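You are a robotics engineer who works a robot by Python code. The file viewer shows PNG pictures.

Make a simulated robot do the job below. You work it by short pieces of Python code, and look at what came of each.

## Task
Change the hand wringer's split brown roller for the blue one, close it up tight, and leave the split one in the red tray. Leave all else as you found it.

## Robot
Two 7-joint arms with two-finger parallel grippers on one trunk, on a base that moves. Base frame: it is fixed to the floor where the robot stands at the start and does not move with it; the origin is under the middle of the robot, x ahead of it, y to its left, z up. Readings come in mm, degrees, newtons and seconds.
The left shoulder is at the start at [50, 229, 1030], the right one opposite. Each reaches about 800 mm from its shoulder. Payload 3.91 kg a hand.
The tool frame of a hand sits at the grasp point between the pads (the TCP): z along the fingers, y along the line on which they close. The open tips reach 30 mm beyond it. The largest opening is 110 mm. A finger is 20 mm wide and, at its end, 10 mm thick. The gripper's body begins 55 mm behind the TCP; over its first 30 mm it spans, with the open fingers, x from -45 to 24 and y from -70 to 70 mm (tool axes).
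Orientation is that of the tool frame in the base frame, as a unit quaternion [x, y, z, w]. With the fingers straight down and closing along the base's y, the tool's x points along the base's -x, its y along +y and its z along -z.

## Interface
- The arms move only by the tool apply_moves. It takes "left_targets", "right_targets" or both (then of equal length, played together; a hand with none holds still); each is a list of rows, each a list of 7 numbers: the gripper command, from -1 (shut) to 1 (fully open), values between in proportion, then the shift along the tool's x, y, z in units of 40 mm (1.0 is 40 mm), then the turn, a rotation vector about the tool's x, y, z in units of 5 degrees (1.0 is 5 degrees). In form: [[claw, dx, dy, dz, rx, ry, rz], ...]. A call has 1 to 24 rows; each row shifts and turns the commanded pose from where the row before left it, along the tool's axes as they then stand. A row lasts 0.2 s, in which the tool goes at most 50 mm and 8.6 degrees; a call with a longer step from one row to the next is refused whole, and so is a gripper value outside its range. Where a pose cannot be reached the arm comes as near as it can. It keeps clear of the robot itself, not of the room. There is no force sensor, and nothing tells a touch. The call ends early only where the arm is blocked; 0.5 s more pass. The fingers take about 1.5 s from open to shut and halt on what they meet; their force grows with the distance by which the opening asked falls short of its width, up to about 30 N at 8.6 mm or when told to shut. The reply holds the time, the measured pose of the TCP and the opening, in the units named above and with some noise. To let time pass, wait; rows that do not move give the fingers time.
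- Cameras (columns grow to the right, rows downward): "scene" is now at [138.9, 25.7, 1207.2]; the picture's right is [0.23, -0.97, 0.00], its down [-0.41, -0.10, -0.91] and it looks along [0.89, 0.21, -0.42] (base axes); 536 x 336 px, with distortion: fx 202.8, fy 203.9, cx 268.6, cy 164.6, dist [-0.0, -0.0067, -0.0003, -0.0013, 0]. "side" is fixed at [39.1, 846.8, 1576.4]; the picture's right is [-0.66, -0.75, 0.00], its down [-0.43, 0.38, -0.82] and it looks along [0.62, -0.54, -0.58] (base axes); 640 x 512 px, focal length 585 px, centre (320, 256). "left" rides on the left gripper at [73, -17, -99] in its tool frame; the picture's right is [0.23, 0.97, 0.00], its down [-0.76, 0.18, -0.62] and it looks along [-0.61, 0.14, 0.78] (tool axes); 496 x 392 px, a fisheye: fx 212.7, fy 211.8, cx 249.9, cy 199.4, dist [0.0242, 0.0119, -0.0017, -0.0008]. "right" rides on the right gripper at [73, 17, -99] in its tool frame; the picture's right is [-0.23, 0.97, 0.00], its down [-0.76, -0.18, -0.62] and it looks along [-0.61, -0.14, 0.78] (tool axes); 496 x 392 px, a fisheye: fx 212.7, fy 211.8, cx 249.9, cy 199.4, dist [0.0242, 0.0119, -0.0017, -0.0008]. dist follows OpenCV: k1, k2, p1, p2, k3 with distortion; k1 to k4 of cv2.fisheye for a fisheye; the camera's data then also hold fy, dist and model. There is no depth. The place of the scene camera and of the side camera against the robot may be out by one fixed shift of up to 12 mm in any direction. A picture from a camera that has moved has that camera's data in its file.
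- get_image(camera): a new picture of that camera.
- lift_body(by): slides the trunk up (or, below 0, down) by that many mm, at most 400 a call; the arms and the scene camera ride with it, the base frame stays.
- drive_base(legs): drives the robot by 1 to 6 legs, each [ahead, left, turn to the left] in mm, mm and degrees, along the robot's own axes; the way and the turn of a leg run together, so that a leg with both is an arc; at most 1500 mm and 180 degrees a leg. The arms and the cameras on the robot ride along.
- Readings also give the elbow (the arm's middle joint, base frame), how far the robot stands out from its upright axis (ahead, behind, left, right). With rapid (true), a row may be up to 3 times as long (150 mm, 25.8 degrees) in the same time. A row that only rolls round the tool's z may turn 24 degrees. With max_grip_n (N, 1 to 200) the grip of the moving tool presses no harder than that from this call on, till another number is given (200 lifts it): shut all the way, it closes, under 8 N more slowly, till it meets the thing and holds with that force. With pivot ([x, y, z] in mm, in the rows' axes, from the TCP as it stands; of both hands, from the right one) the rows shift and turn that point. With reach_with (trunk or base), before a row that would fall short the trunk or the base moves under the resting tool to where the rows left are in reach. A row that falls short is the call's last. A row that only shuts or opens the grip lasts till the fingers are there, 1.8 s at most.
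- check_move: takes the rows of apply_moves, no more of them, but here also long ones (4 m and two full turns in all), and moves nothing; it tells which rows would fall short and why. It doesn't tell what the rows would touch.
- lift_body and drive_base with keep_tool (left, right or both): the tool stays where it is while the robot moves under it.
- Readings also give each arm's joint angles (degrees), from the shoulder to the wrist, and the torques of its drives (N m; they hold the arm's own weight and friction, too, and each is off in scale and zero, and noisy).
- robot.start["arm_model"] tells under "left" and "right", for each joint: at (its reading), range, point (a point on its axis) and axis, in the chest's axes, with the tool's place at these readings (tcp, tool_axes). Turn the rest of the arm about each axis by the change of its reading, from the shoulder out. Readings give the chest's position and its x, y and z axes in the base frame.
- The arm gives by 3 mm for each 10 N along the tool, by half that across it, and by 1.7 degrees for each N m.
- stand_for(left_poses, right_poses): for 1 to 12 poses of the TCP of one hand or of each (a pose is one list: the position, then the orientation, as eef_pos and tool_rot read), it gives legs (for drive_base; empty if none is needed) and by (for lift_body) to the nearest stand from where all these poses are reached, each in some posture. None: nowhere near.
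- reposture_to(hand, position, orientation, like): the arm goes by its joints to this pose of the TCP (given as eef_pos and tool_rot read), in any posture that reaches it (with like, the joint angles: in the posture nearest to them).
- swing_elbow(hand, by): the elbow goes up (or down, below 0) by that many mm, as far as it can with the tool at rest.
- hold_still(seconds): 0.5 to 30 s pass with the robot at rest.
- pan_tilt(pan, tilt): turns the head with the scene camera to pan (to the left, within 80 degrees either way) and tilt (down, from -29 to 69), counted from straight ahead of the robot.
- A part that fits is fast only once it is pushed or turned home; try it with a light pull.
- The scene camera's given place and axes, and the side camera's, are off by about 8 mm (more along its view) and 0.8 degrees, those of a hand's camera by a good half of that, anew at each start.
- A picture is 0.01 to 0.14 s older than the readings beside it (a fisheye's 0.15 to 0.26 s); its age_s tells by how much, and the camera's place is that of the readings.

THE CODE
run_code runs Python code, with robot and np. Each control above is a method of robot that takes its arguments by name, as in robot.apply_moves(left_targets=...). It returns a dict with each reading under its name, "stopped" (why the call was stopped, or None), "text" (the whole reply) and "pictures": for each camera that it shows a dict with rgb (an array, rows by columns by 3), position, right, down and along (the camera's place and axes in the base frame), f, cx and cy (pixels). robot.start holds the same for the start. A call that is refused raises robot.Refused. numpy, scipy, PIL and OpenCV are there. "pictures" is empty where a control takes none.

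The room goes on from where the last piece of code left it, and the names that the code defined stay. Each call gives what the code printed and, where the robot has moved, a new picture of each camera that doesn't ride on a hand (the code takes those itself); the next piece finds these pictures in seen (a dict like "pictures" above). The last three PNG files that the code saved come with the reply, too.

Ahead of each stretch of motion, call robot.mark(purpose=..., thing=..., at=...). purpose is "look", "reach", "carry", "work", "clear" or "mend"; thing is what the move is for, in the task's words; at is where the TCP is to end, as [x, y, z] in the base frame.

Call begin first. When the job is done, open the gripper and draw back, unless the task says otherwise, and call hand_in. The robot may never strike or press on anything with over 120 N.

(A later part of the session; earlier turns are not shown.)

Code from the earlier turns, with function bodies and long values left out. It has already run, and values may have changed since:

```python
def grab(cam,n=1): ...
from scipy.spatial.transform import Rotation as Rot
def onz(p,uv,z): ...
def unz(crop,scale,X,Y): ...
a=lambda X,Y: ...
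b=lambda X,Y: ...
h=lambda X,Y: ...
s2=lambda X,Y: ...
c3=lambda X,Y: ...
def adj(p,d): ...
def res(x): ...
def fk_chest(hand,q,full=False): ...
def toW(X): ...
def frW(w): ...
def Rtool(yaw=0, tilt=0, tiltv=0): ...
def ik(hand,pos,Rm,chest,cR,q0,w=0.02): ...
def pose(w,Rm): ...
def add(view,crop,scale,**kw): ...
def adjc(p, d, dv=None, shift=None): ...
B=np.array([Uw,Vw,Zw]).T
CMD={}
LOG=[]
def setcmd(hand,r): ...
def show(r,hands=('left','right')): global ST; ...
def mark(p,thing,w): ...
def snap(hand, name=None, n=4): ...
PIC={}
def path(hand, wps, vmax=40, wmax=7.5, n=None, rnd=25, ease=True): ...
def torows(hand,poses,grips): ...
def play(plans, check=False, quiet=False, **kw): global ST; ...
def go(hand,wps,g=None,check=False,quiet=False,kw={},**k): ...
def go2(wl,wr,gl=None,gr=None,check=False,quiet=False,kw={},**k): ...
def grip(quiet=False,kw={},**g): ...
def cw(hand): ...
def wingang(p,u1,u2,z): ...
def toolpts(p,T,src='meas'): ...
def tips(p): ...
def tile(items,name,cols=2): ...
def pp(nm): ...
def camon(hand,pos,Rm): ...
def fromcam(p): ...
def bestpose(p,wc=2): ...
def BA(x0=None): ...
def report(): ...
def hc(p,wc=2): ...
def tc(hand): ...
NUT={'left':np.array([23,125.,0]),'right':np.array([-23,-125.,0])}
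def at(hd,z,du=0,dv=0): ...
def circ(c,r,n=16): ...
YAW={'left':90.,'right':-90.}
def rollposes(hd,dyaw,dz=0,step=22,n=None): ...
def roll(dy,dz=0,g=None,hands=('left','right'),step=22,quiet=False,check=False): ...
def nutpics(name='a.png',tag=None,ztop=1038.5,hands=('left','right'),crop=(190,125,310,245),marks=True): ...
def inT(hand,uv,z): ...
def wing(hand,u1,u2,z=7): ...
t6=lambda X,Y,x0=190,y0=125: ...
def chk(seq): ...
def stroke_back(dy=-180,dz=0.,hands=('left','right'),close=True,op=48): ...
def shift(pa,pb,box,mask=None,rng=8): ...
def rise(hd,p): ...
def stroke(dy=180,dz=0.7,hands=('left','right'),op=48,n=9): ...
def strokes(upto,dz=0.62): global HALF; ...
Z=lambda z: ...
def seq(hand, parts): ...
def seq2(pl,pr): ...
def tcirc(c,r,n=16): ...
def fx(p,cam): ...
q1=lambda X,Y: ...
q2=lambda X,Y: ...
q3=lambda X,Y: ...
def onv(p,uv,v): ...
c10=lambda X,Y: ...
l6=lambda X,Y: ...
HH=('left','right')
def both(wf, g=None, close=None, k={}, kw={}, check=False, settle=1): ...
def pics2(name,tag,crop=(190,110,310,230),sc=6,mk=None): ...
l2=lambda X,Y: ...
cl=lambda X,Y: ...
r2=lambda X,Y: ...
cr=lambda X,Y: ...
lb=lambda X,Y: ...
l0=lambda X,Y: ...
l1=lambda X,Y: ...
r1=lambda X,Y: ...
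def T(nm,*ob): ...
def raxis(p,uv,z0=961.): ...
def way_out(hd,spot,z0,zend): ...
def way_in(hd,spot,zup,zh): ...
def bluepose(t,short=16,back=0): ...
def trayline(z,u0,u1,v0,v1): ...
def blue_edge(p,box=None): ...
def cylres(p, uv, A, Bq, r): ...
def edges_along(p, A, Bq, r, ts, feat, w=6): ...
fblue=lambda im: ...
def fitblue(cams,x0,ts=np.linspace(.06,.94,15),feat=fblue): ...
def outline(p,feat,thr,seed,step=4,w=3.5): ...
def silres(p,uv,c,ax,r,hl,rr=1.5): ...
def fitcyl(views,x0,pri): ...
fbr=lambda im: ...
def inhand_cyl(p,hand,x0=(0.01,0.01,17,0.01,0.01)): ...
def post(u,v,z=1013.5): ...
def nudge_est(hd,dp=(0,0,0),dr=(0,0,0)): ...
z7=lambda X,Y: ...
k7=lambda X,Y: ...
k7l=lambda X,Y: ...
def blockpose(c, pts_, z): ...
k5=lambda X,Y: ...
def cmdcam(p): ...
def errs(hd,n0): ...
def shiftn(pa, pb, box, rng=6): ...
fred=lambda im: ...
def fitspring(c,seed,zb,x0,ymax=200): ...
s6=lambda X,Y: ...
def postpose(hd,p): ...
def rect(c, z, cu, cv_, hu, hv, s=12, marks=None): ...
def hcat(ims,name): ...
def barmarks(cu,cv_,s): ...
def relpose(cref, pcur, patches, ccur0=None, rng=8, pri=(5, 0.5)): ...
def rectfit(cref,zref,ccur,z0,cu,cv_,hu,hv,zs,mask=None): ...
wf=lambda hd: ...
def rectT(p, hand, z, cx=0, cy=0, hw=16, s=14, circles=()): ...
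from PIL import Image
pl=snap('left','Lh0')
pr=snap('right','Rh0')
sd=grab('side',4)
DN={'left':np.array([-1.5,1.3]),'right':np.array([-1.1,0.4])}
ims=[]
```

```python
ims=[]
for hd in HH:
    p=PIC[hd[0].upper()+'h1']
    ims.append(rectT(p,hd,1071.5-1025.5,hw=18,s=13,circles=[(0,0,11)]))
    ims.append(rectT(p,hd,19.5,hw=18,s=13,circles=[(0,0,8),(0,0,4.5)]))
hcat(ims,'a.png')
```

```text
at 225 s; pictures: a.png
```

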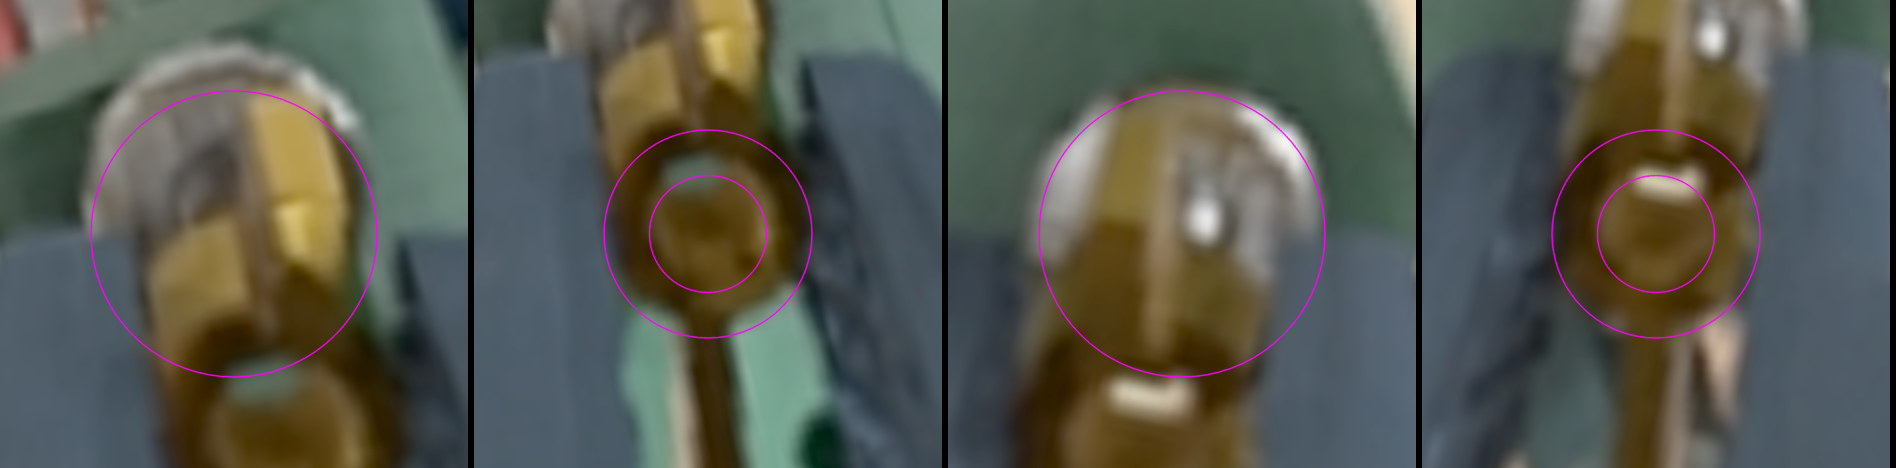

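```python
DN['left']+=[0.8,0.1]; DN['right']+=[-0.2,0.6]
mark('carry','wing nuts',at('left',1061,*DN['left']))
r=both(lambda hd:[([(at(hd,1070,*DN[hd]),Rtool(158))],dict(n=1)),([(at(hd,1061.3,*DN[hd]),Rtool(158))],dict(n=5)),([(at(hd,1061,*DN[hd]),Rtool(158))],dict(n=2))],g=0)
ims=[]
for hd in HH:
    p=snap(hd,hd[0].upper()+'h2')
    ims.append(rectT(p,hd,1061-1025.5,hw=18,s=13,circles=[(0,0,11)]))
    ims.append(rectT(p,hd,19.5,hw=18,s=13,circles=[(0,0,8),(0,0,4.5)]))
hcat(ims,'a.png')
```

```text
left W [  22.2  124.3 1063.2] err [-0.1 -2.1  2.2] [-0.17 -0.19 -0.01] w 15.6 q [ 107   12 -100   77  -72   88   22] tq [13.74, 0.72, 4.04, -1.32, -0.12, 0.38, 0.03]
right W [ -23.4 -123.1 1063.6] err [0.9 0.9 2.6] [-0.11  0.03  0.1 ] w 15.8 q [107  56 -93 122 104 -95 -72] tq [9.31, -1.99, 5.51, -1.35, 0.26, -0.03, 0.03]
t 227.0 chest [-442.9  -51.6 1168.6]
at 227 s; pictures: scene, side, a.png
```

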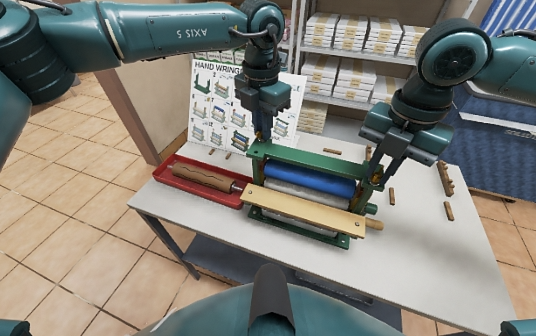

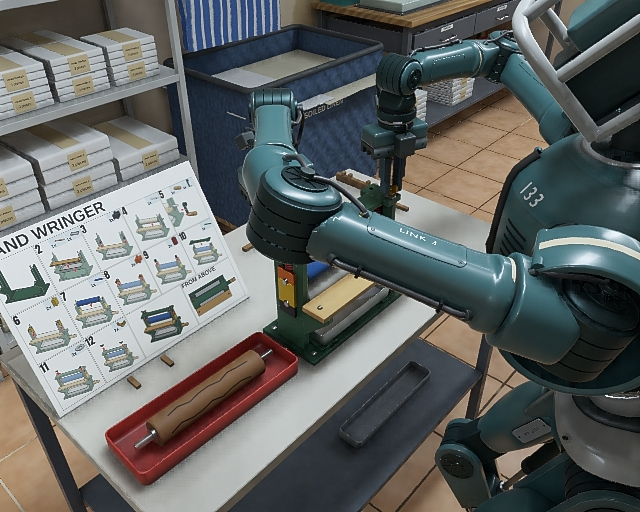

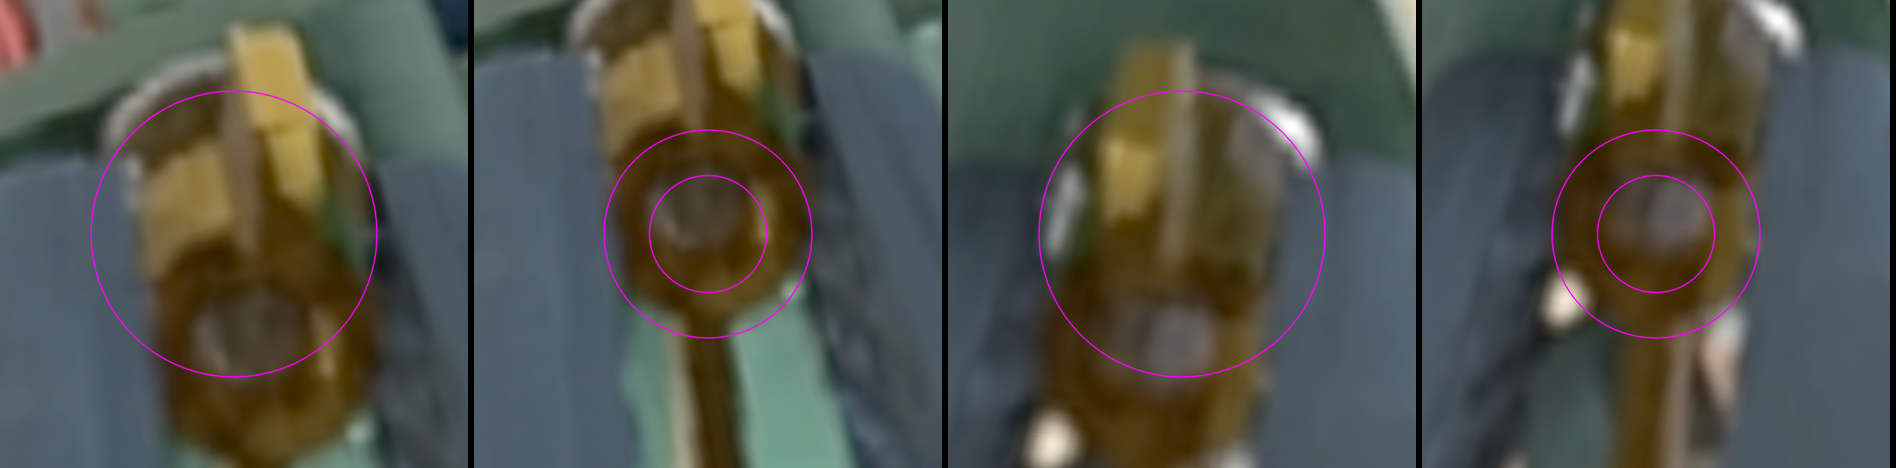

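```python
OFFX={'left':1.45,'right':0.65}
SC={'left':np.array([0.2,0.3]),'right':np.array([-0.2,0.3])}
RzW=lambda a_:Rot.from_euler('z',a_,degrees=True).as_matrix()
mark('work','wing nuts',at('left',1060.4))
pl={}
fw=np.cumsum([14,23,23,23,23,23,23,20,8])
for hd in HH:
    p0,R0=CMD[hd]; off=R0@np.array([OFFX[hd],0,0]); c=p0+off
    ps=[(c-RzW(-a_)@off+Z(-0.6*a_/180),RzW(-a_)@R0) for a_ in fw]; ps+=[ps[-1]]
    pl[hd]=(ps,0)
r=play(pl,rapid=True)
ims=[]
for hd in HH:
    p=snap(hd,hd[0].upper()+'s1')
    ims.append(rectT(p,hd,1062-1025.5,hw=18,s=13,circles=[(0,0,11)]))
    ims.append(rectT(p,hd,19.5,hw=18,s=13,circles=[(0,0,8),(0,0,4.5)]))
hcat(ims,'a.png')
```

```text
left W [  23.7  124.2 1062.4] err [-1.3 -1.1  2. ] [-0.14 -0.08  0.35] w 15.6 q [ 100   12  -89   76  -81   95 -156] tq [14.77, 1.4, 5.15, -1.68, -0.49, 0.18, -0.05]
right W [ -22.8 -124.3 1062.5] err [0.3 0.2 2.1] [-0.06 -0.22  0.35] w 15.8 q [ 116   55 -104  122  107  -89  106] tq [9.21, -1.62, 5.47, -1.53, 0.24, -0.51, 0.06]
t 229.3 chest [-442.9  -51.4 1168.9]
at 229 s; pictures: scene, side, a.png
```

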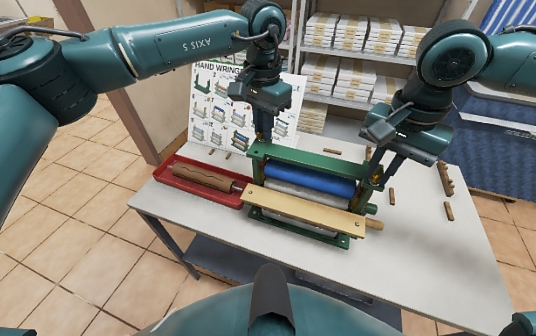

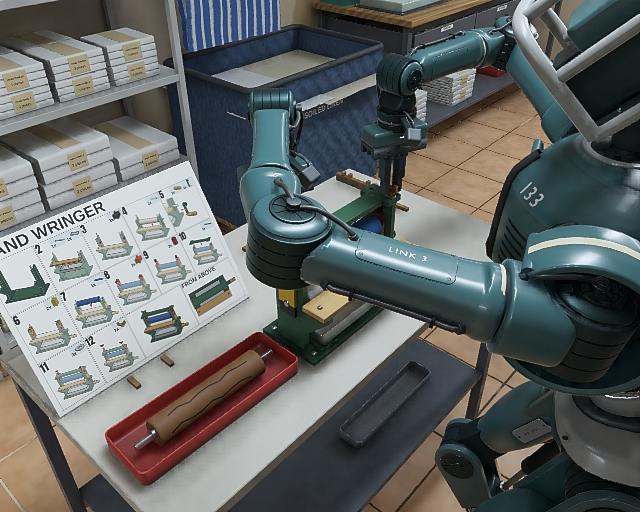

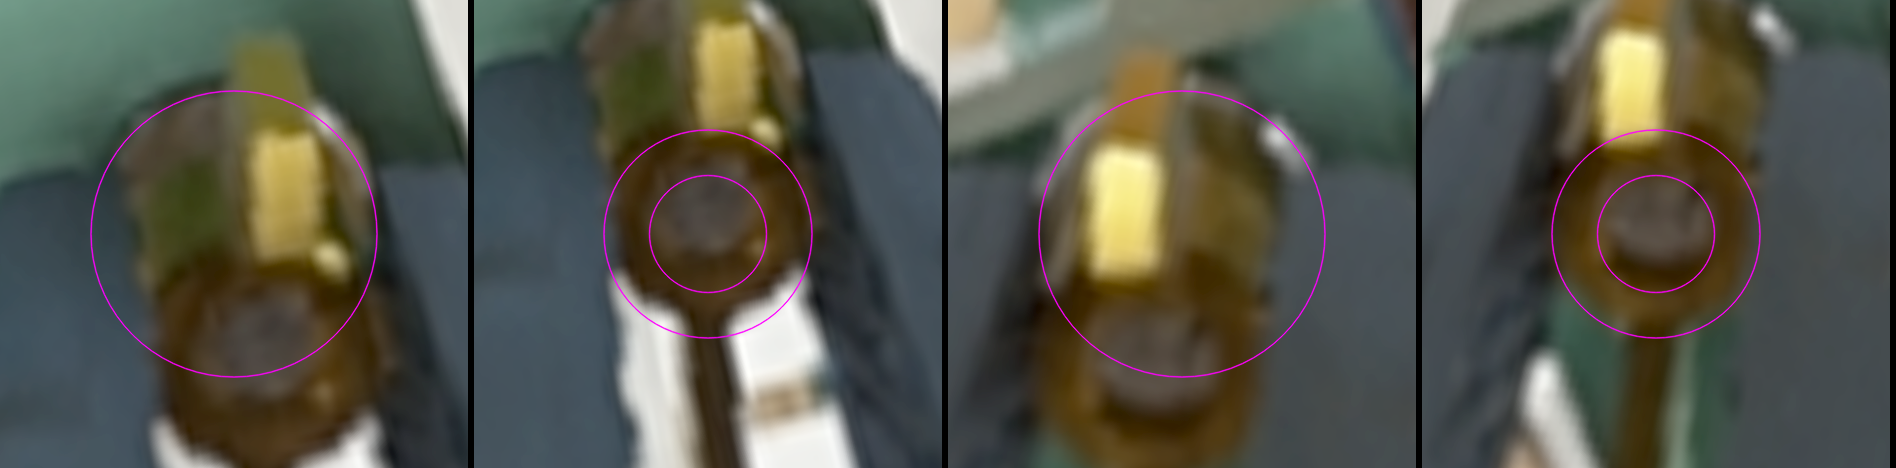

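```python
def regrip_turn(z,dy=-180,hands=('left','right'),y0=158,press=0.7,op=48,turn=True):
    # open, roll back to y0 (centring on the stud), close, turn by dy
    pl={}
    for hd in hands:
        p0,R0=CMD[hd]; R1=Rtool(y0[hd] if isinstance(y0,dict) else y0); p1=frW(at(hd,z[hd] if isinstance(z,dict) else z,*SC[hd]))
        a=np.degrees(np.arctan2((R1@R0.T)[1,0],(R1@R0.T)[0,0]))%360
        T=np.cumsum([14,23,23,23,23,23,23,20,8])/180
        ps=[(p0,R0)]+[(p0+(p1-p0)*t,RzW(a*t)@R0) for t in T]; ps[-1]=(p1,R1); ps+=[ps[-1]]; g=[op]*len(ps)
        ps+=[ps[-1]]; g+=[0]
        d=dy[hd] if isinstance(dy,dict) else dy
        if turn:
            ps+=[(p1+Z(-press*t),RzW(d*t)@R1) for t in T]; ps+=[ps[-1]]; g+=[0]*(len(T)+1)
        pl[hd]=(ps,g)
    return play(pl,rapid=True)
def look(tag,z,name='a.png',hands=('left','right')):
    ims=[]
    for hd in hands:
        p=snap(hd,hd[0].upper()+tag)
        ims.append(rectT(p,hd,z-1025.5,hw=18,s=13,circles=[(0,0,11)]))
        ims.append(rectT(p,hd,z-1038.8,hw=18,s=13,circles=[(0,0,8),(0,0,4)]))
    hcat(ims,name)
mark('work','wing nuts',at('left',1057.3))
r=regrip_turn(1058.0)
look('s2',1057.3)
```

```text
left W [  24.1  125.7 1057.8] err [0.9 0.4 0.5] [-0.06 -0.22  0.12] w 15.6 q [  99   12  -89   77  -82   94 -156] tq [15.42, 0.17, 5.93, -0.07, 0.09, 0.19, 0.0]
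right W [ -23.  -124.2 1057.9] err [0.2 0.5 0.6] [-0.11  0.03 -0.35] w 15.8 q [ 116   55 -104  122  106  -88  107] tq [11.92, -1.59, 7.14, -3.33, -0.97, 0.05, 0.07]
t 235.4 chest [-441.8  -51.1 1170.8]
at 235 s; pictures: scene, side, a.png
```

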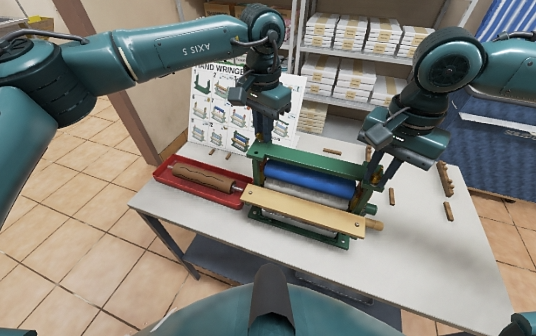

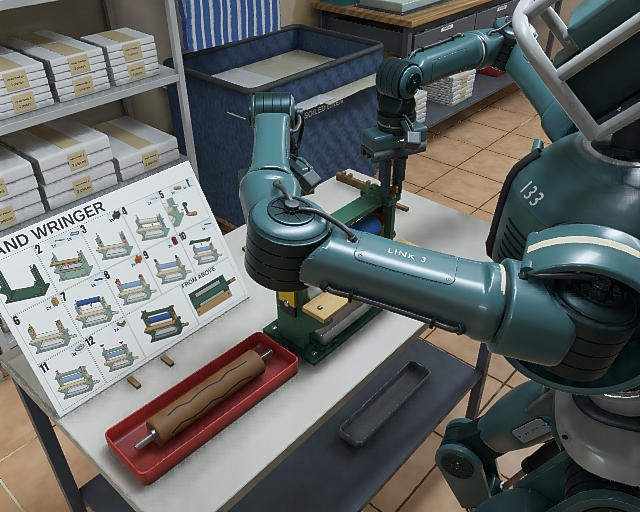

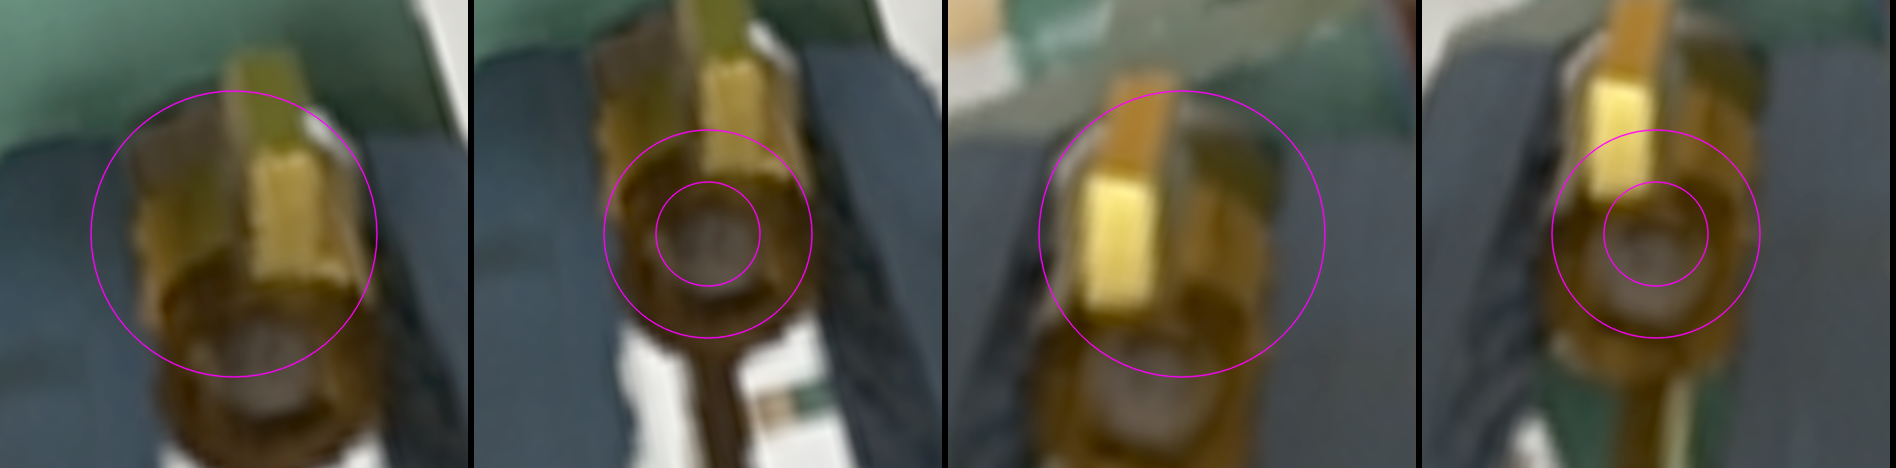

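```python
mark('work','wing nuts',at('left',1056.8))
rows=[]
for k in (3,4,5):
    r=regrip_turn(1057.3,press=0.6)
    ims=[]
    for hd in HH:
        p=snap(hd,hd[0].upper()+'s%d'%k); ims.append(rectT(p,hd,1056.7-1038.8,hw=24,s=8,circles=[(0,0,8),(0,0,4)]))
    rows.append(np.vstack(ims))
    if max(abs(r[hd+'_joint torques'][6]) for hd in HH)>0.25 or max(r[hd+'_width'] for hd in HH)>17: print('resists'); break
hcat(rows,'a.png')
```

```text
left W [  23.6  124.4 1055.6] err [ 0.4 -0.9 -1.1] [-0.09 -0.33 -0.12] w 15.6 q [  99   12  -90   77  -82   94 -156] tq [16.94, 0.19, 6.55, -0.74, -0.14, 0.61, -0.03]
right W [ -23.1 -124.2 1057.6] err [0.1 0.5 0.9] [ 0.09  0.33 -0.12] w 15.8 q [ 115   55 -104  122  106  -89  106] tq [11.58, -1.46, 6.96, -3.27, -1.03, 0.01, 0.08]
t 241.0 chest [-441.6  -51.  1171.3]
left W [  22.8  126.2 1056.6] err [-0.4  0.9 -0.1] [ 0.03 -0.36 -0.12] w 15.6 q [  99   12  -89   77  -82   95 -156] tq [16.93, 0.72, 6.42, -0.42, -0.04, 0.58, -0.05]
right W [ -23.5 -124.  1057.6] err [-0.3  0.7  0.9] [ 0.06  0.22 -0.24] w 15.7 q [ 116   55 -105  122  106  -88  107] tq [10.38, -1.44, 6.12, -3.56, -0.72, -0.06, 0.09]
t 246.6 chest [-441.8  -51.  1170.6]
left W [  23.3  125.5 1055.2] err [ 0.1  0.2 -1.5] [-0.14 -0.55 -0.01] w 15.6 q [  99   12  -89   77  -83   94 -156] tq [16.24, -0.04, 6.46, -0.41, 0.24, 0.78, -0.04]
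right W [ -23.4 -124.  1058.2] err [-0.2  0.7  1.5] [ 0.09  0.33 -0.24] w 15.7 q [ 115   55 -104  122  106  -89  107] tq [10.15, -2.21, 5.82, -3.46, -0.9, -0.13, 0.07]
t 252.2 chest [-440.5  -51.7 1171.7]
at 252 s; pictures: scene, side, a.png
```

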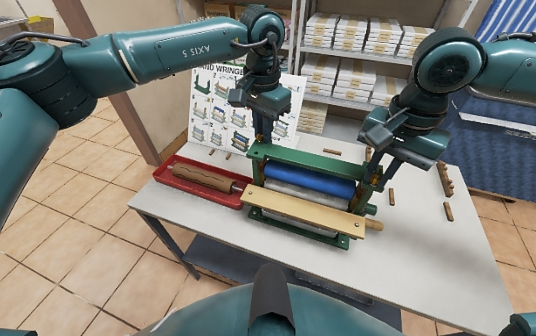

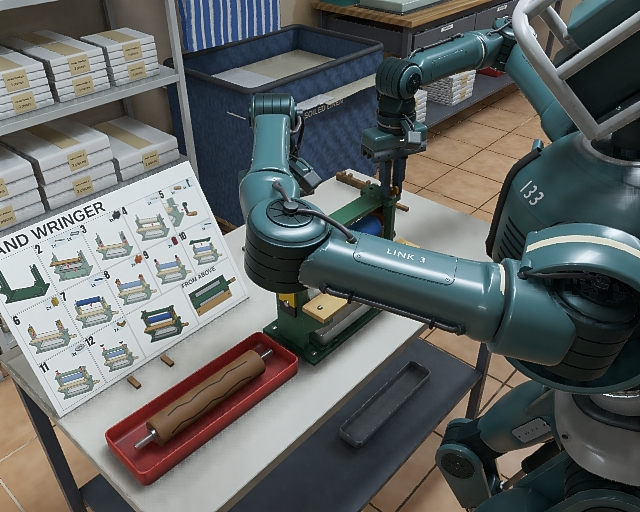

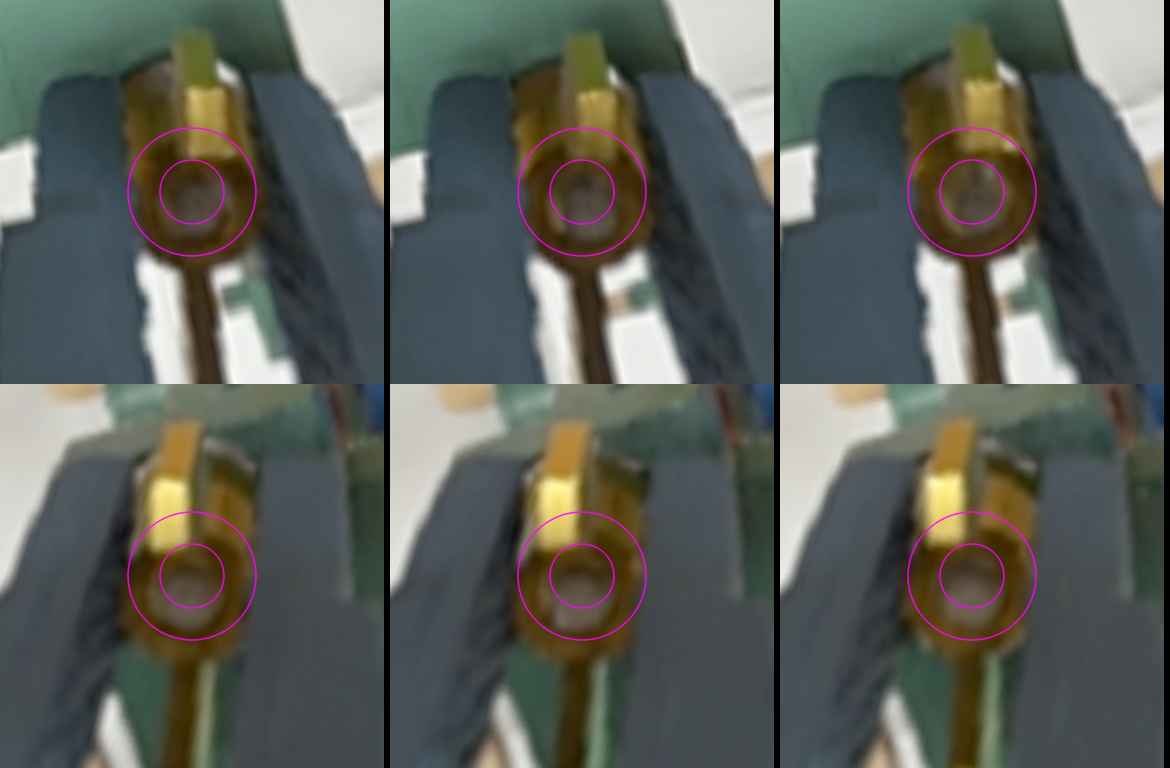

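```python
def wingang(p,hd):
    # angle of the rear wing against the tool's x, from the rectified picture
    return None
def strokes(ks,hands=('left','right'),z=1057.3):
    rows=[]
    for k in ks:
        r=regrip_turn(z,press=0.6,hands=hands)
        ims=[]
        for hd in HH:
            p=snap(hd,hd[0].upper()+'s%d'%k); ims.append(rectT(p,hd,1056.7-1038.8,hw=24,s=8,circles=[(0,0,8),(0,0,4)]))
        rows.append(np.vstack(ims))
        if max(abs(r[hd+'_joint torques'][6]) for hd in hands)>0.16 or max(r[hd+'_width'] for hd in hands)>16.3: print('resists at',k); break
    return rows
mark('work','wing nuts',at('left',1056.7))
rows=strokes((6,7))
rows.append(np.vstack([rectT(PIC[hd[0].upper()+'5'],hd,1056.7-1038.8,hw=24,s=8,circles=[(0,0,8),(0,0,4)]) for hd in HH]))
hcat(rows,'a.png')
```

```text
left W [  23.5  125.5 1055.4] err [ 0.3  0.2 -1.3] [-0.06 -0.22 -0.24] w 15.6 q [  99   12  -89   77  -82   94 -156] tq [16.9, 0.94, 6.23, -1.02, -0.2, 0.52, -0.06]
right W [ -21.5 -125.9 1057. ] err [ 1.7 -1.2  0.3] [ 0.03  0.11 -0.46] w 15.0 q [ 115   55 -104  122  106  -89  107] tq [10.31, -2.41, 5.98, -1.84, 0.14, -0.05, 0.07]
t 257.9 chest [-441.5  -51.6 1171.6]
left W [  23.1  125.9 1055.1] err [-0.1  0.6 -1.6] [ 0.03  0.11 -0.01] w 15.6 q [  99   12  -89   77  -82   94 -156] tq [18.15, 0.09, 7.53, -1.03, 0.04, 0.22, 0.0]
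right W [ -22.7 -124.3 1055.7] err [ 0.5  0.4 -1. ] [-0.14  0.39 -0.24] w 15.0 q [ 115   55 -104  122  106  -88  107] tq [11.26, -1.94, 6.84, -3.55, -0.9, -0.14, 0.06]
t 263.6 chest [-441.8  -51.9 1172.6]
at 264 s; pictures: scene, side, a.png
```

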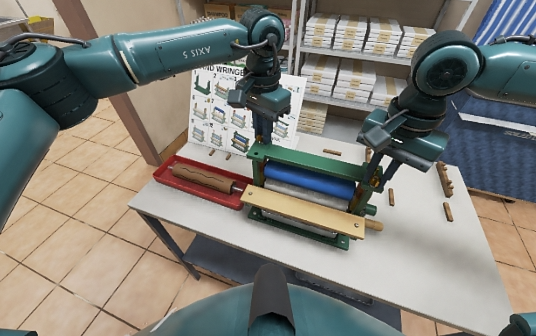

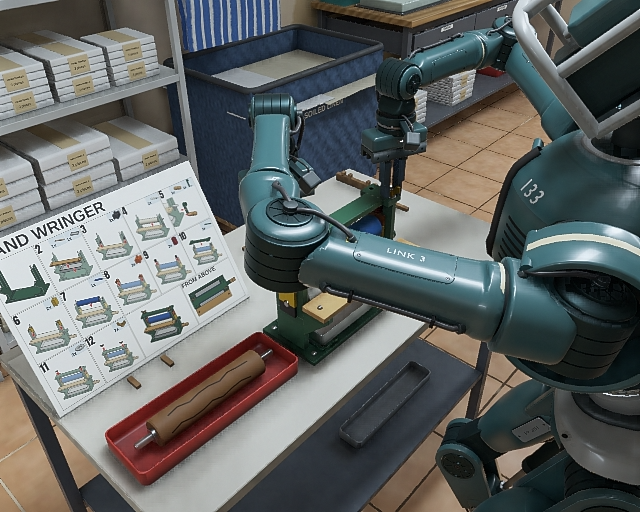

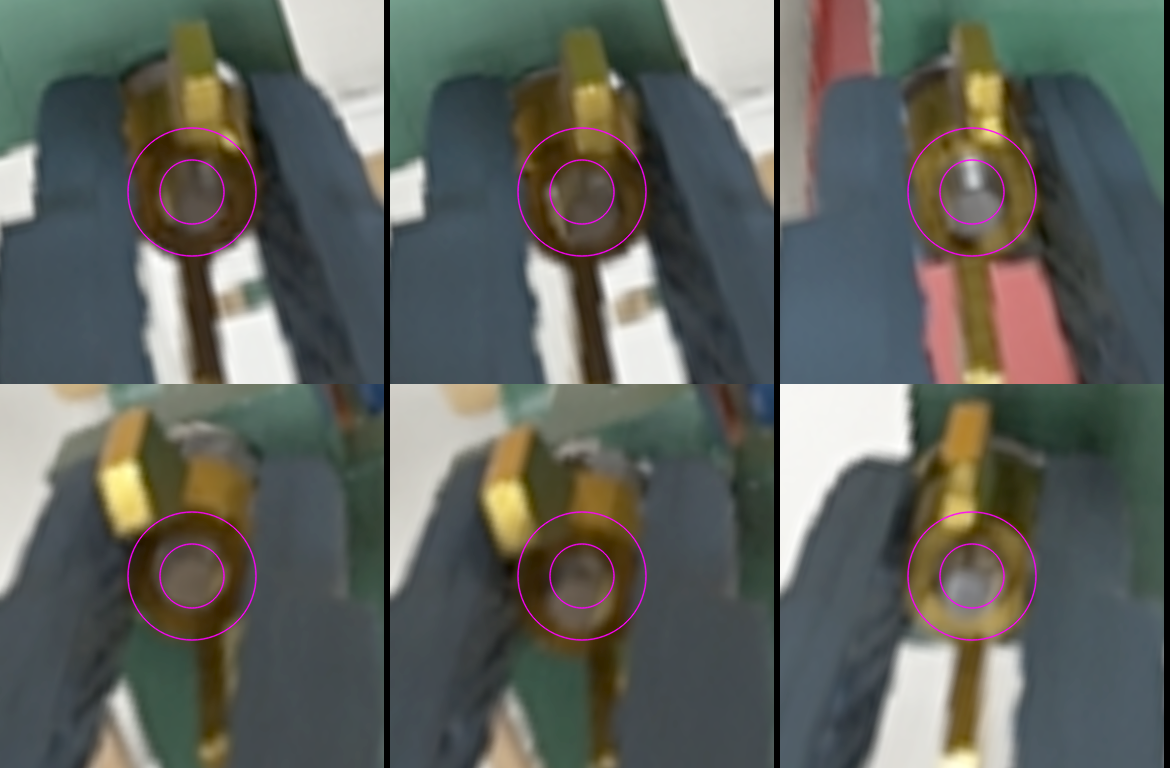

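```python
for i,(c,r_) in enumerate(LOG[:30]):
    try:
        yw=[np.degrees(np.arctan2(*( (B.T@c[hd][1]@np.diag([-1,1,-1]))[[1,0],0] ))).round(0) for hd in HH]
        print(i,r_['time'],yw,[toW(c[hd][0])[2].round(1) for hd in HH],[r_[hd+'_width'] for hd in HH],[r_[hd+'_joint torques'][6] for hd in HH])
    except Exception as e: print(i,e)
rows=[]
for hd in HH:
    H=hd[0].upper()
    rows.append(np.hstack([rectT(PIC[H+t],hd,1056.7-1038.8,cx=4,hw=16,s=14) for t in ('s5','s6','s7','5')]))
Image.fromarray(np.vstack(rows)).save('a.png')
```

```text
0 17.8 [np.float64(92.0), np.float64(-90.0)] [np.float64(1105.0), np.float64(1105.0)] [50.3, 49.7] [0.02, -0.05]
1 19.2 [np.float64(90.0), np.float64(-90.0)] [np.float64(1056.5), np.float64(1056.5)] [48.2, 48.4] [0.02, 0.01]
2 20.2 [np.float64(90.0), np.float64(-90.0)] [np.float64(1056.5), np.float64(1056.5)] [15.6, 16.1] [-0.02, 0.0]
3 22.8 [np.float64(-90.0), np.float64(90.0)] [np.float64(1056.5), np.float64(1056.5)] [14.8, 14.8] [0.04, -0.05]
4 26.6 [np.float64(90.0), np.float64(-90.0)] [np.float64(1056.5), np.float64(1056.5)] [14.8, 14.8] [0.01, 0.01]
5 29.0 [np.float64(-90.0), np.float64(90.0)] [np.float64(1056.5), np.float64(1056.5)] [14.8, 14.8] [0.04, -0.1]
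6 33.0 [np.float64(90.0), np.float64(-90.0)] [np.float64(1057.3), np.float64(1057.3)] [14.8, 14.8] [-0.02, 0.02]
7 38.8 [np.float64(90.0), np.float64(-90.0)] [np.float64(1058.0), np.float64(1058.0)] [14.8, 14.8] [-0.03, -0.02]
8 44.5 [np.float64(90.0), np.float64(-90.0)] [np.float64(1058.7), np.float64(1058.7)] [14.8, 14.8] [-0.02, 0.01]
9 50.3 [np.float64(90.0), np.float64(-90.0)] [np.float64(1059.4), np.float64(1059.4)] [14.8, 14.8] [0.01, 0.05]
10 56.0 [np.float64(90.0), np.float64(-90.0)] [np.float64(1060.1), np.float64(1060.1)] [14.8, 14.8] [0.01, 0.01]
11 61.7 [np.float64(90.0), np.float64(-90.0)] [np.float64(1060.7), np.float64(1060.7)] [14.8, 14.8] [0.01, 0.01]
12 67.5 [np.float64(90.0), np.float64(-90.0)] [np.float64(1061.4), np.float64(1061.4)] [14.8, 14.8] [0.0, -0.01]
13 73.2 [np.float64(90.0), np.float64(-90.0)] [np.float64(1062.0), np.float64(1062.0)] [14.8, 14.8] [0.02, -0.01]
14 78.9 [np.float64(90.0), np.float64(-90.0)] [np.float64(1062.6), np.float64(1062.6)] [14.8, 14.8] [0.01, -0.01]
15 84.7 [np.float64(90.0), np.float64(-90.0)] [np.float64(1063.2), np.float64(1063.2)] [14.8, 14.8] [0.01, -0.03]
16 90.3 [np.float64(90.0), np.float64(-90.0)] [np.float64(1063.9), np.float64(1063.9)] [14.9, 14.9] [0.01, -0.02]
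17 91.2 [np.float64(90.0), np.float64(-90.0)] [np.float64(1067.9), np.float64(1067.9)] [14.8, 14.8] [0.01, -0.01]
18 95.2 [np.float64(-0.0), np.float64(-0.0)] [np.float64(850.0), np.float64(850.0)] [14.8, 14.8] [0.03, -0.01]
19 96.9 [np.float64(-0.0), np.float64(-0.0)] [np.float64(835.0), np.float64(835.8)] [39.8, 40.2] [0.02, 0.01]
20 100.8 [np.float64(-0.0), np.float64(90.0)] [np.float64(1110.0), np.float64(1075.0)] [39.8, 67.7] [-0.01, -0.03]
21 102.8 [np.float64(-0.0), np.float64(90.0)] [np.float64(1110.0), np.float64(1039.0)] [39.8, 39.5] [-0.02, 0.09]
22 103.9 [np.float64(-0.0), np.float64(90.0)] [np.float64(1110.0), np.float64(1047.0)] [39.8, 39.5] [0.01, 0.0]
23 105.4 [np.float64(-0.0), np.float64(90.0)] [np.float64(1110.0), np.float64(1072.0)] [39.8, 39.5] [0.0, -0.04]
24 109.6 [np.float64(-0.0), np.float64(90.0)] [np.float64(1075.0), np.float64(855.0)] [39.8, 39.5] [0.01, 0.06]
25 110.9 [np.float64(-0.0), np.float64(90.0)] [np.float64(1075.0), np.float64(838.3)] [39.8, 39.5] [0.01, 0.04]
26 111.7 [np.float64(-0.0), np.float64(90.0)] [np.float64(1075.0), np.float64(838.3)] [39.8, 59.6] [-0.01, -0.03]
27 115.3 [np.float64(-0.0), np.float64(-0.0)] [np.float64(1075.0), np.float64(1075.0)] [39.8, 39.6] [0.0, -0.02]
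28 117.3 [np.float64(-0.0), np.float64(-0.0)] [np.float64(1023.0), np.float64(1023.0)] [19.7, 19.6] [0.01, 0.03]
29 118.9 [np.float64(-0.0), np.float64(-0.0)] [np.float64(1062.0), np.float64(1062.0)] [19.7, 19.6] [0.03, 0.0]
at 264 s; pictures: a.png
```

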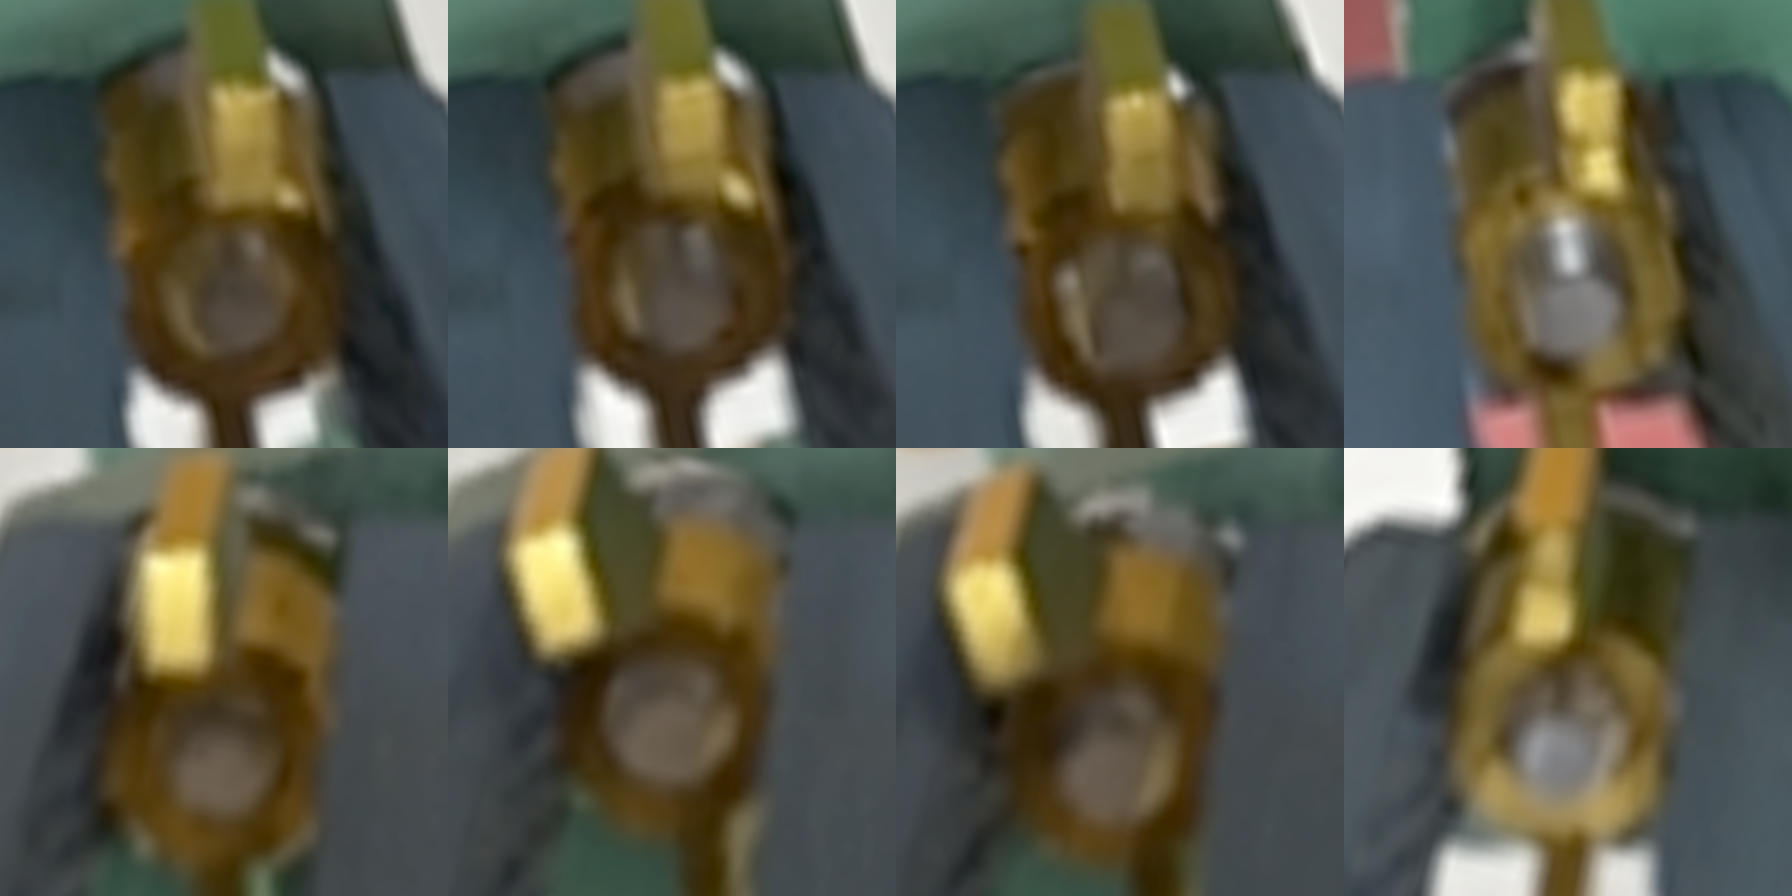

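```python
def yawof(hd): return np.degrees(np.arctan2(*((B.T@CMD[hd][1]@np.diag([-1,1,-1]))[[1,0],0])))
def rep(r): print('t',r['time'],[(hd,round(yawof(hd)),r[hd+'_width'],r[hd+'_joint torques'][6],round(float(np.degrees(Rot.from_matrix(Rot.from_quat(r[hd+'_tool_rot']).as_matrix()@CMD[hd][1].T).as_rotvec())[2]),2)) for hd in HH])
def turn(d,hands=('left','right'),dz=0.,step=23):
    dv=d if isinstance(d,dict) else {hd:d for hd in hands}
    n=max(2,int(np.ceil(max(abs(x) for x in dv.values())/step))); pl={}
    for hd,x in dv.items():
        p0,R0=CMD[hd]; pl[hd]=([(p0+Z(dz*t),RzW(x*t)@R0) for t in np.arange(1,n+1)/n],0)
    r=play(pl,quiet=True,**({'rapid':True} if dz else {})); rep(r); return r
def tight(r,hd): return abs(r[hd+'_joint torques'][6])>0.2 or r[hd+'_width']>16.4
def shot(tag): return np.vstack([rectT(snap(hd,hd[0].upper()+tag),hd,1056.7-1038.8,hw=24,s=8,circles=[(0,0,8),(0,0,4)]) for hd in HH])
mark('work','wing nuts',at('left',1056.7))
r=regrip_turn(1057.0,dy=-68,press=0.25,y0={'left':158,'right':158}); rep(r); rows=[shot('t0')]
for k in (1,2):
    if any(tight(r,hd) for hd in HH): break
    r=turn(-56,dz=-0.2); rows.append(shot('t%d'%k))
hcat(rows,'a.png')
```

```text
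left W [  23.3  126.3 1055.5] err [ 0.1  1.  -1.2] [ 0.3  -0.34  0.02] w 15.6 q [102  12 -94  77 -78  91 -45] tq [14.64, -0.28, 6.12, -0.9, 0.11, 0.1, -0.04]
right W [ -22.2 -125.5 1057.7] err [ 1.  -0.8  1. ] [-0.08  0.09 -0.46] w 15.0 q [110  56 -97 122 104 -92  -4] tq [11.71, -2.1, 7.16, -2.89, -0.32, 0.14, 0.11]
t 269.3 chest [-441.5  -51.8 1170.3]
t 269.3 [('left', 90, 15.6, -0.04, 0.02), ('right', 90, 15.0, 0.11, -0.46)]
t 270.3 [('left', 34, 15.6, -0.04, 0.01), ('right', 34, 15.0, 0.1, -0.24)]
t 271.6 [('left', -22, 15.5, -0.05, -0.24), ('right', -22, 15.0, 0.07, -0.46)]
at 272 s; pictures: scene, side, a.png
```

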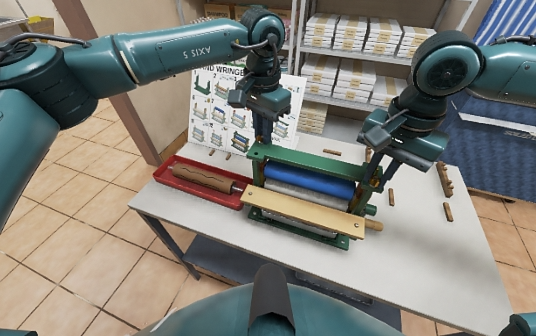

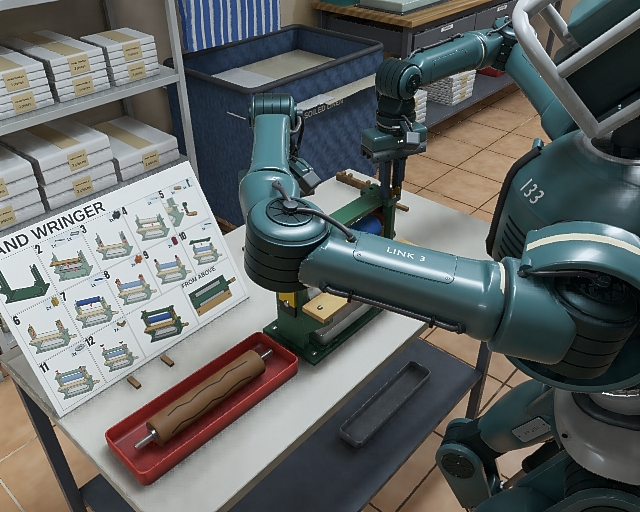

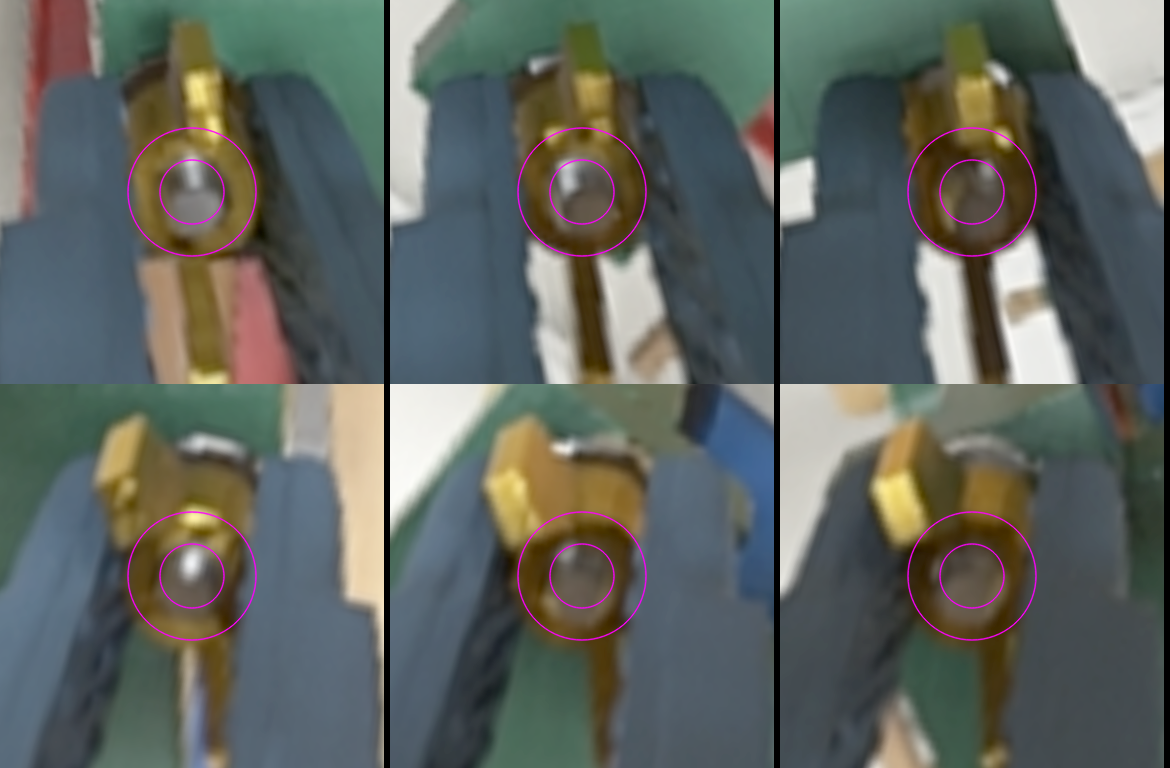

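```python
mark('work','wing nuts',at('left',1056.5))
r=regrip_turn(1056.8,dy=-68,press=0.25); rep(r); rows=[shot('u0')]
for k in (1,2):
    if any(tight(r,hd) for hd in HH): break
    r=turn(-56,dz=-0.2); rows.append(shot('u%d'%k))
hcat(rows,'a.png')
```

```text
left W [  23.4  125.6 1055.4] err [ 0.2  0.3 -1.1] [0.25 0.07 1.24] w 15.6 q [102  12 -94  77 -78  92 -44] tq [16.75, -0.17, 7.22, -0.4, -0.11, -0.11, -0.45]
right W [ -22.  -125.5 1057.2] err [ 1.2 -0.8  0.7] [-0.23  0.26  0.75] w 15.8 q [109  56 -97 122 104 -92  -6] tq [11.28, -1.45, 7.24, -2.72, -0.35, 0.3, 0.8]
t 277.2 chest [-440.4  -52.2 1169.8]
t 277.2 [('left', 90, 15.6, -0.45, 1.24), ('right', 90, 15.8, 0.8, 0.75)]
at 277 s; pictures: scene, side, a.png
```

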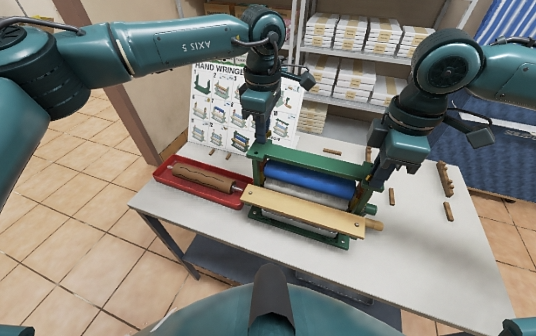

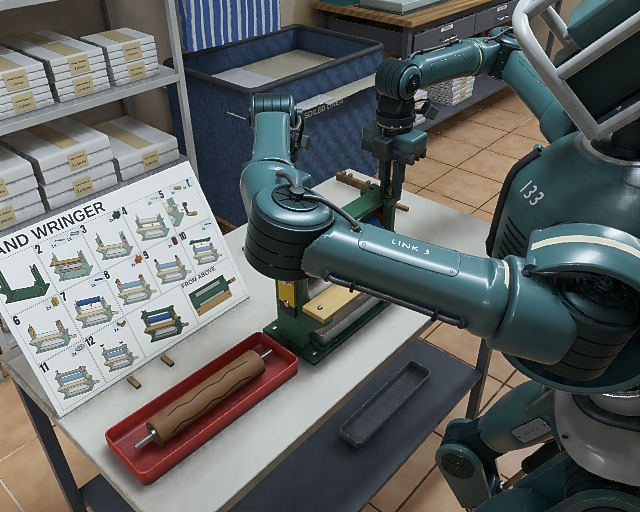

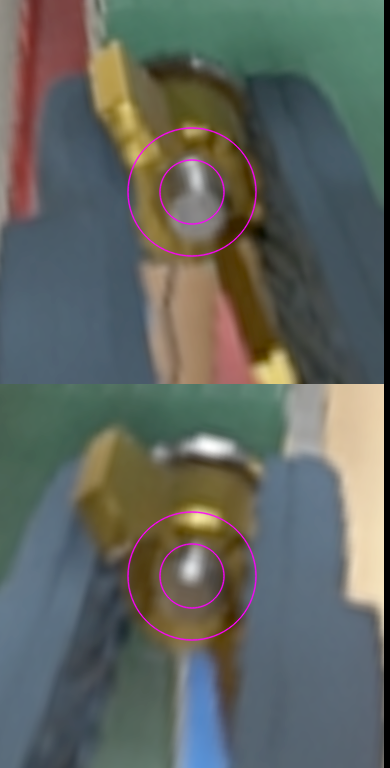

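```python
def rectW(p,z,hw=26,s=16):
    hd=p['hand']; return rect(hc(p),z,NUT[hd][0],NUT[hd][1],hw,hw,s)
hcat([rectW(PIC['Lu0'],1049.5),rectW(PIC['Ru0'],1049.5)],'a.png')
hcat([rectT(PIC['Lu0'],'left',7,hw=26,s=16),rectT(PIC['Ru0'],'right',7,hw=26,s=16)],'b.png')
```

```text
at 277 s; pictures: a.png, b.png
```

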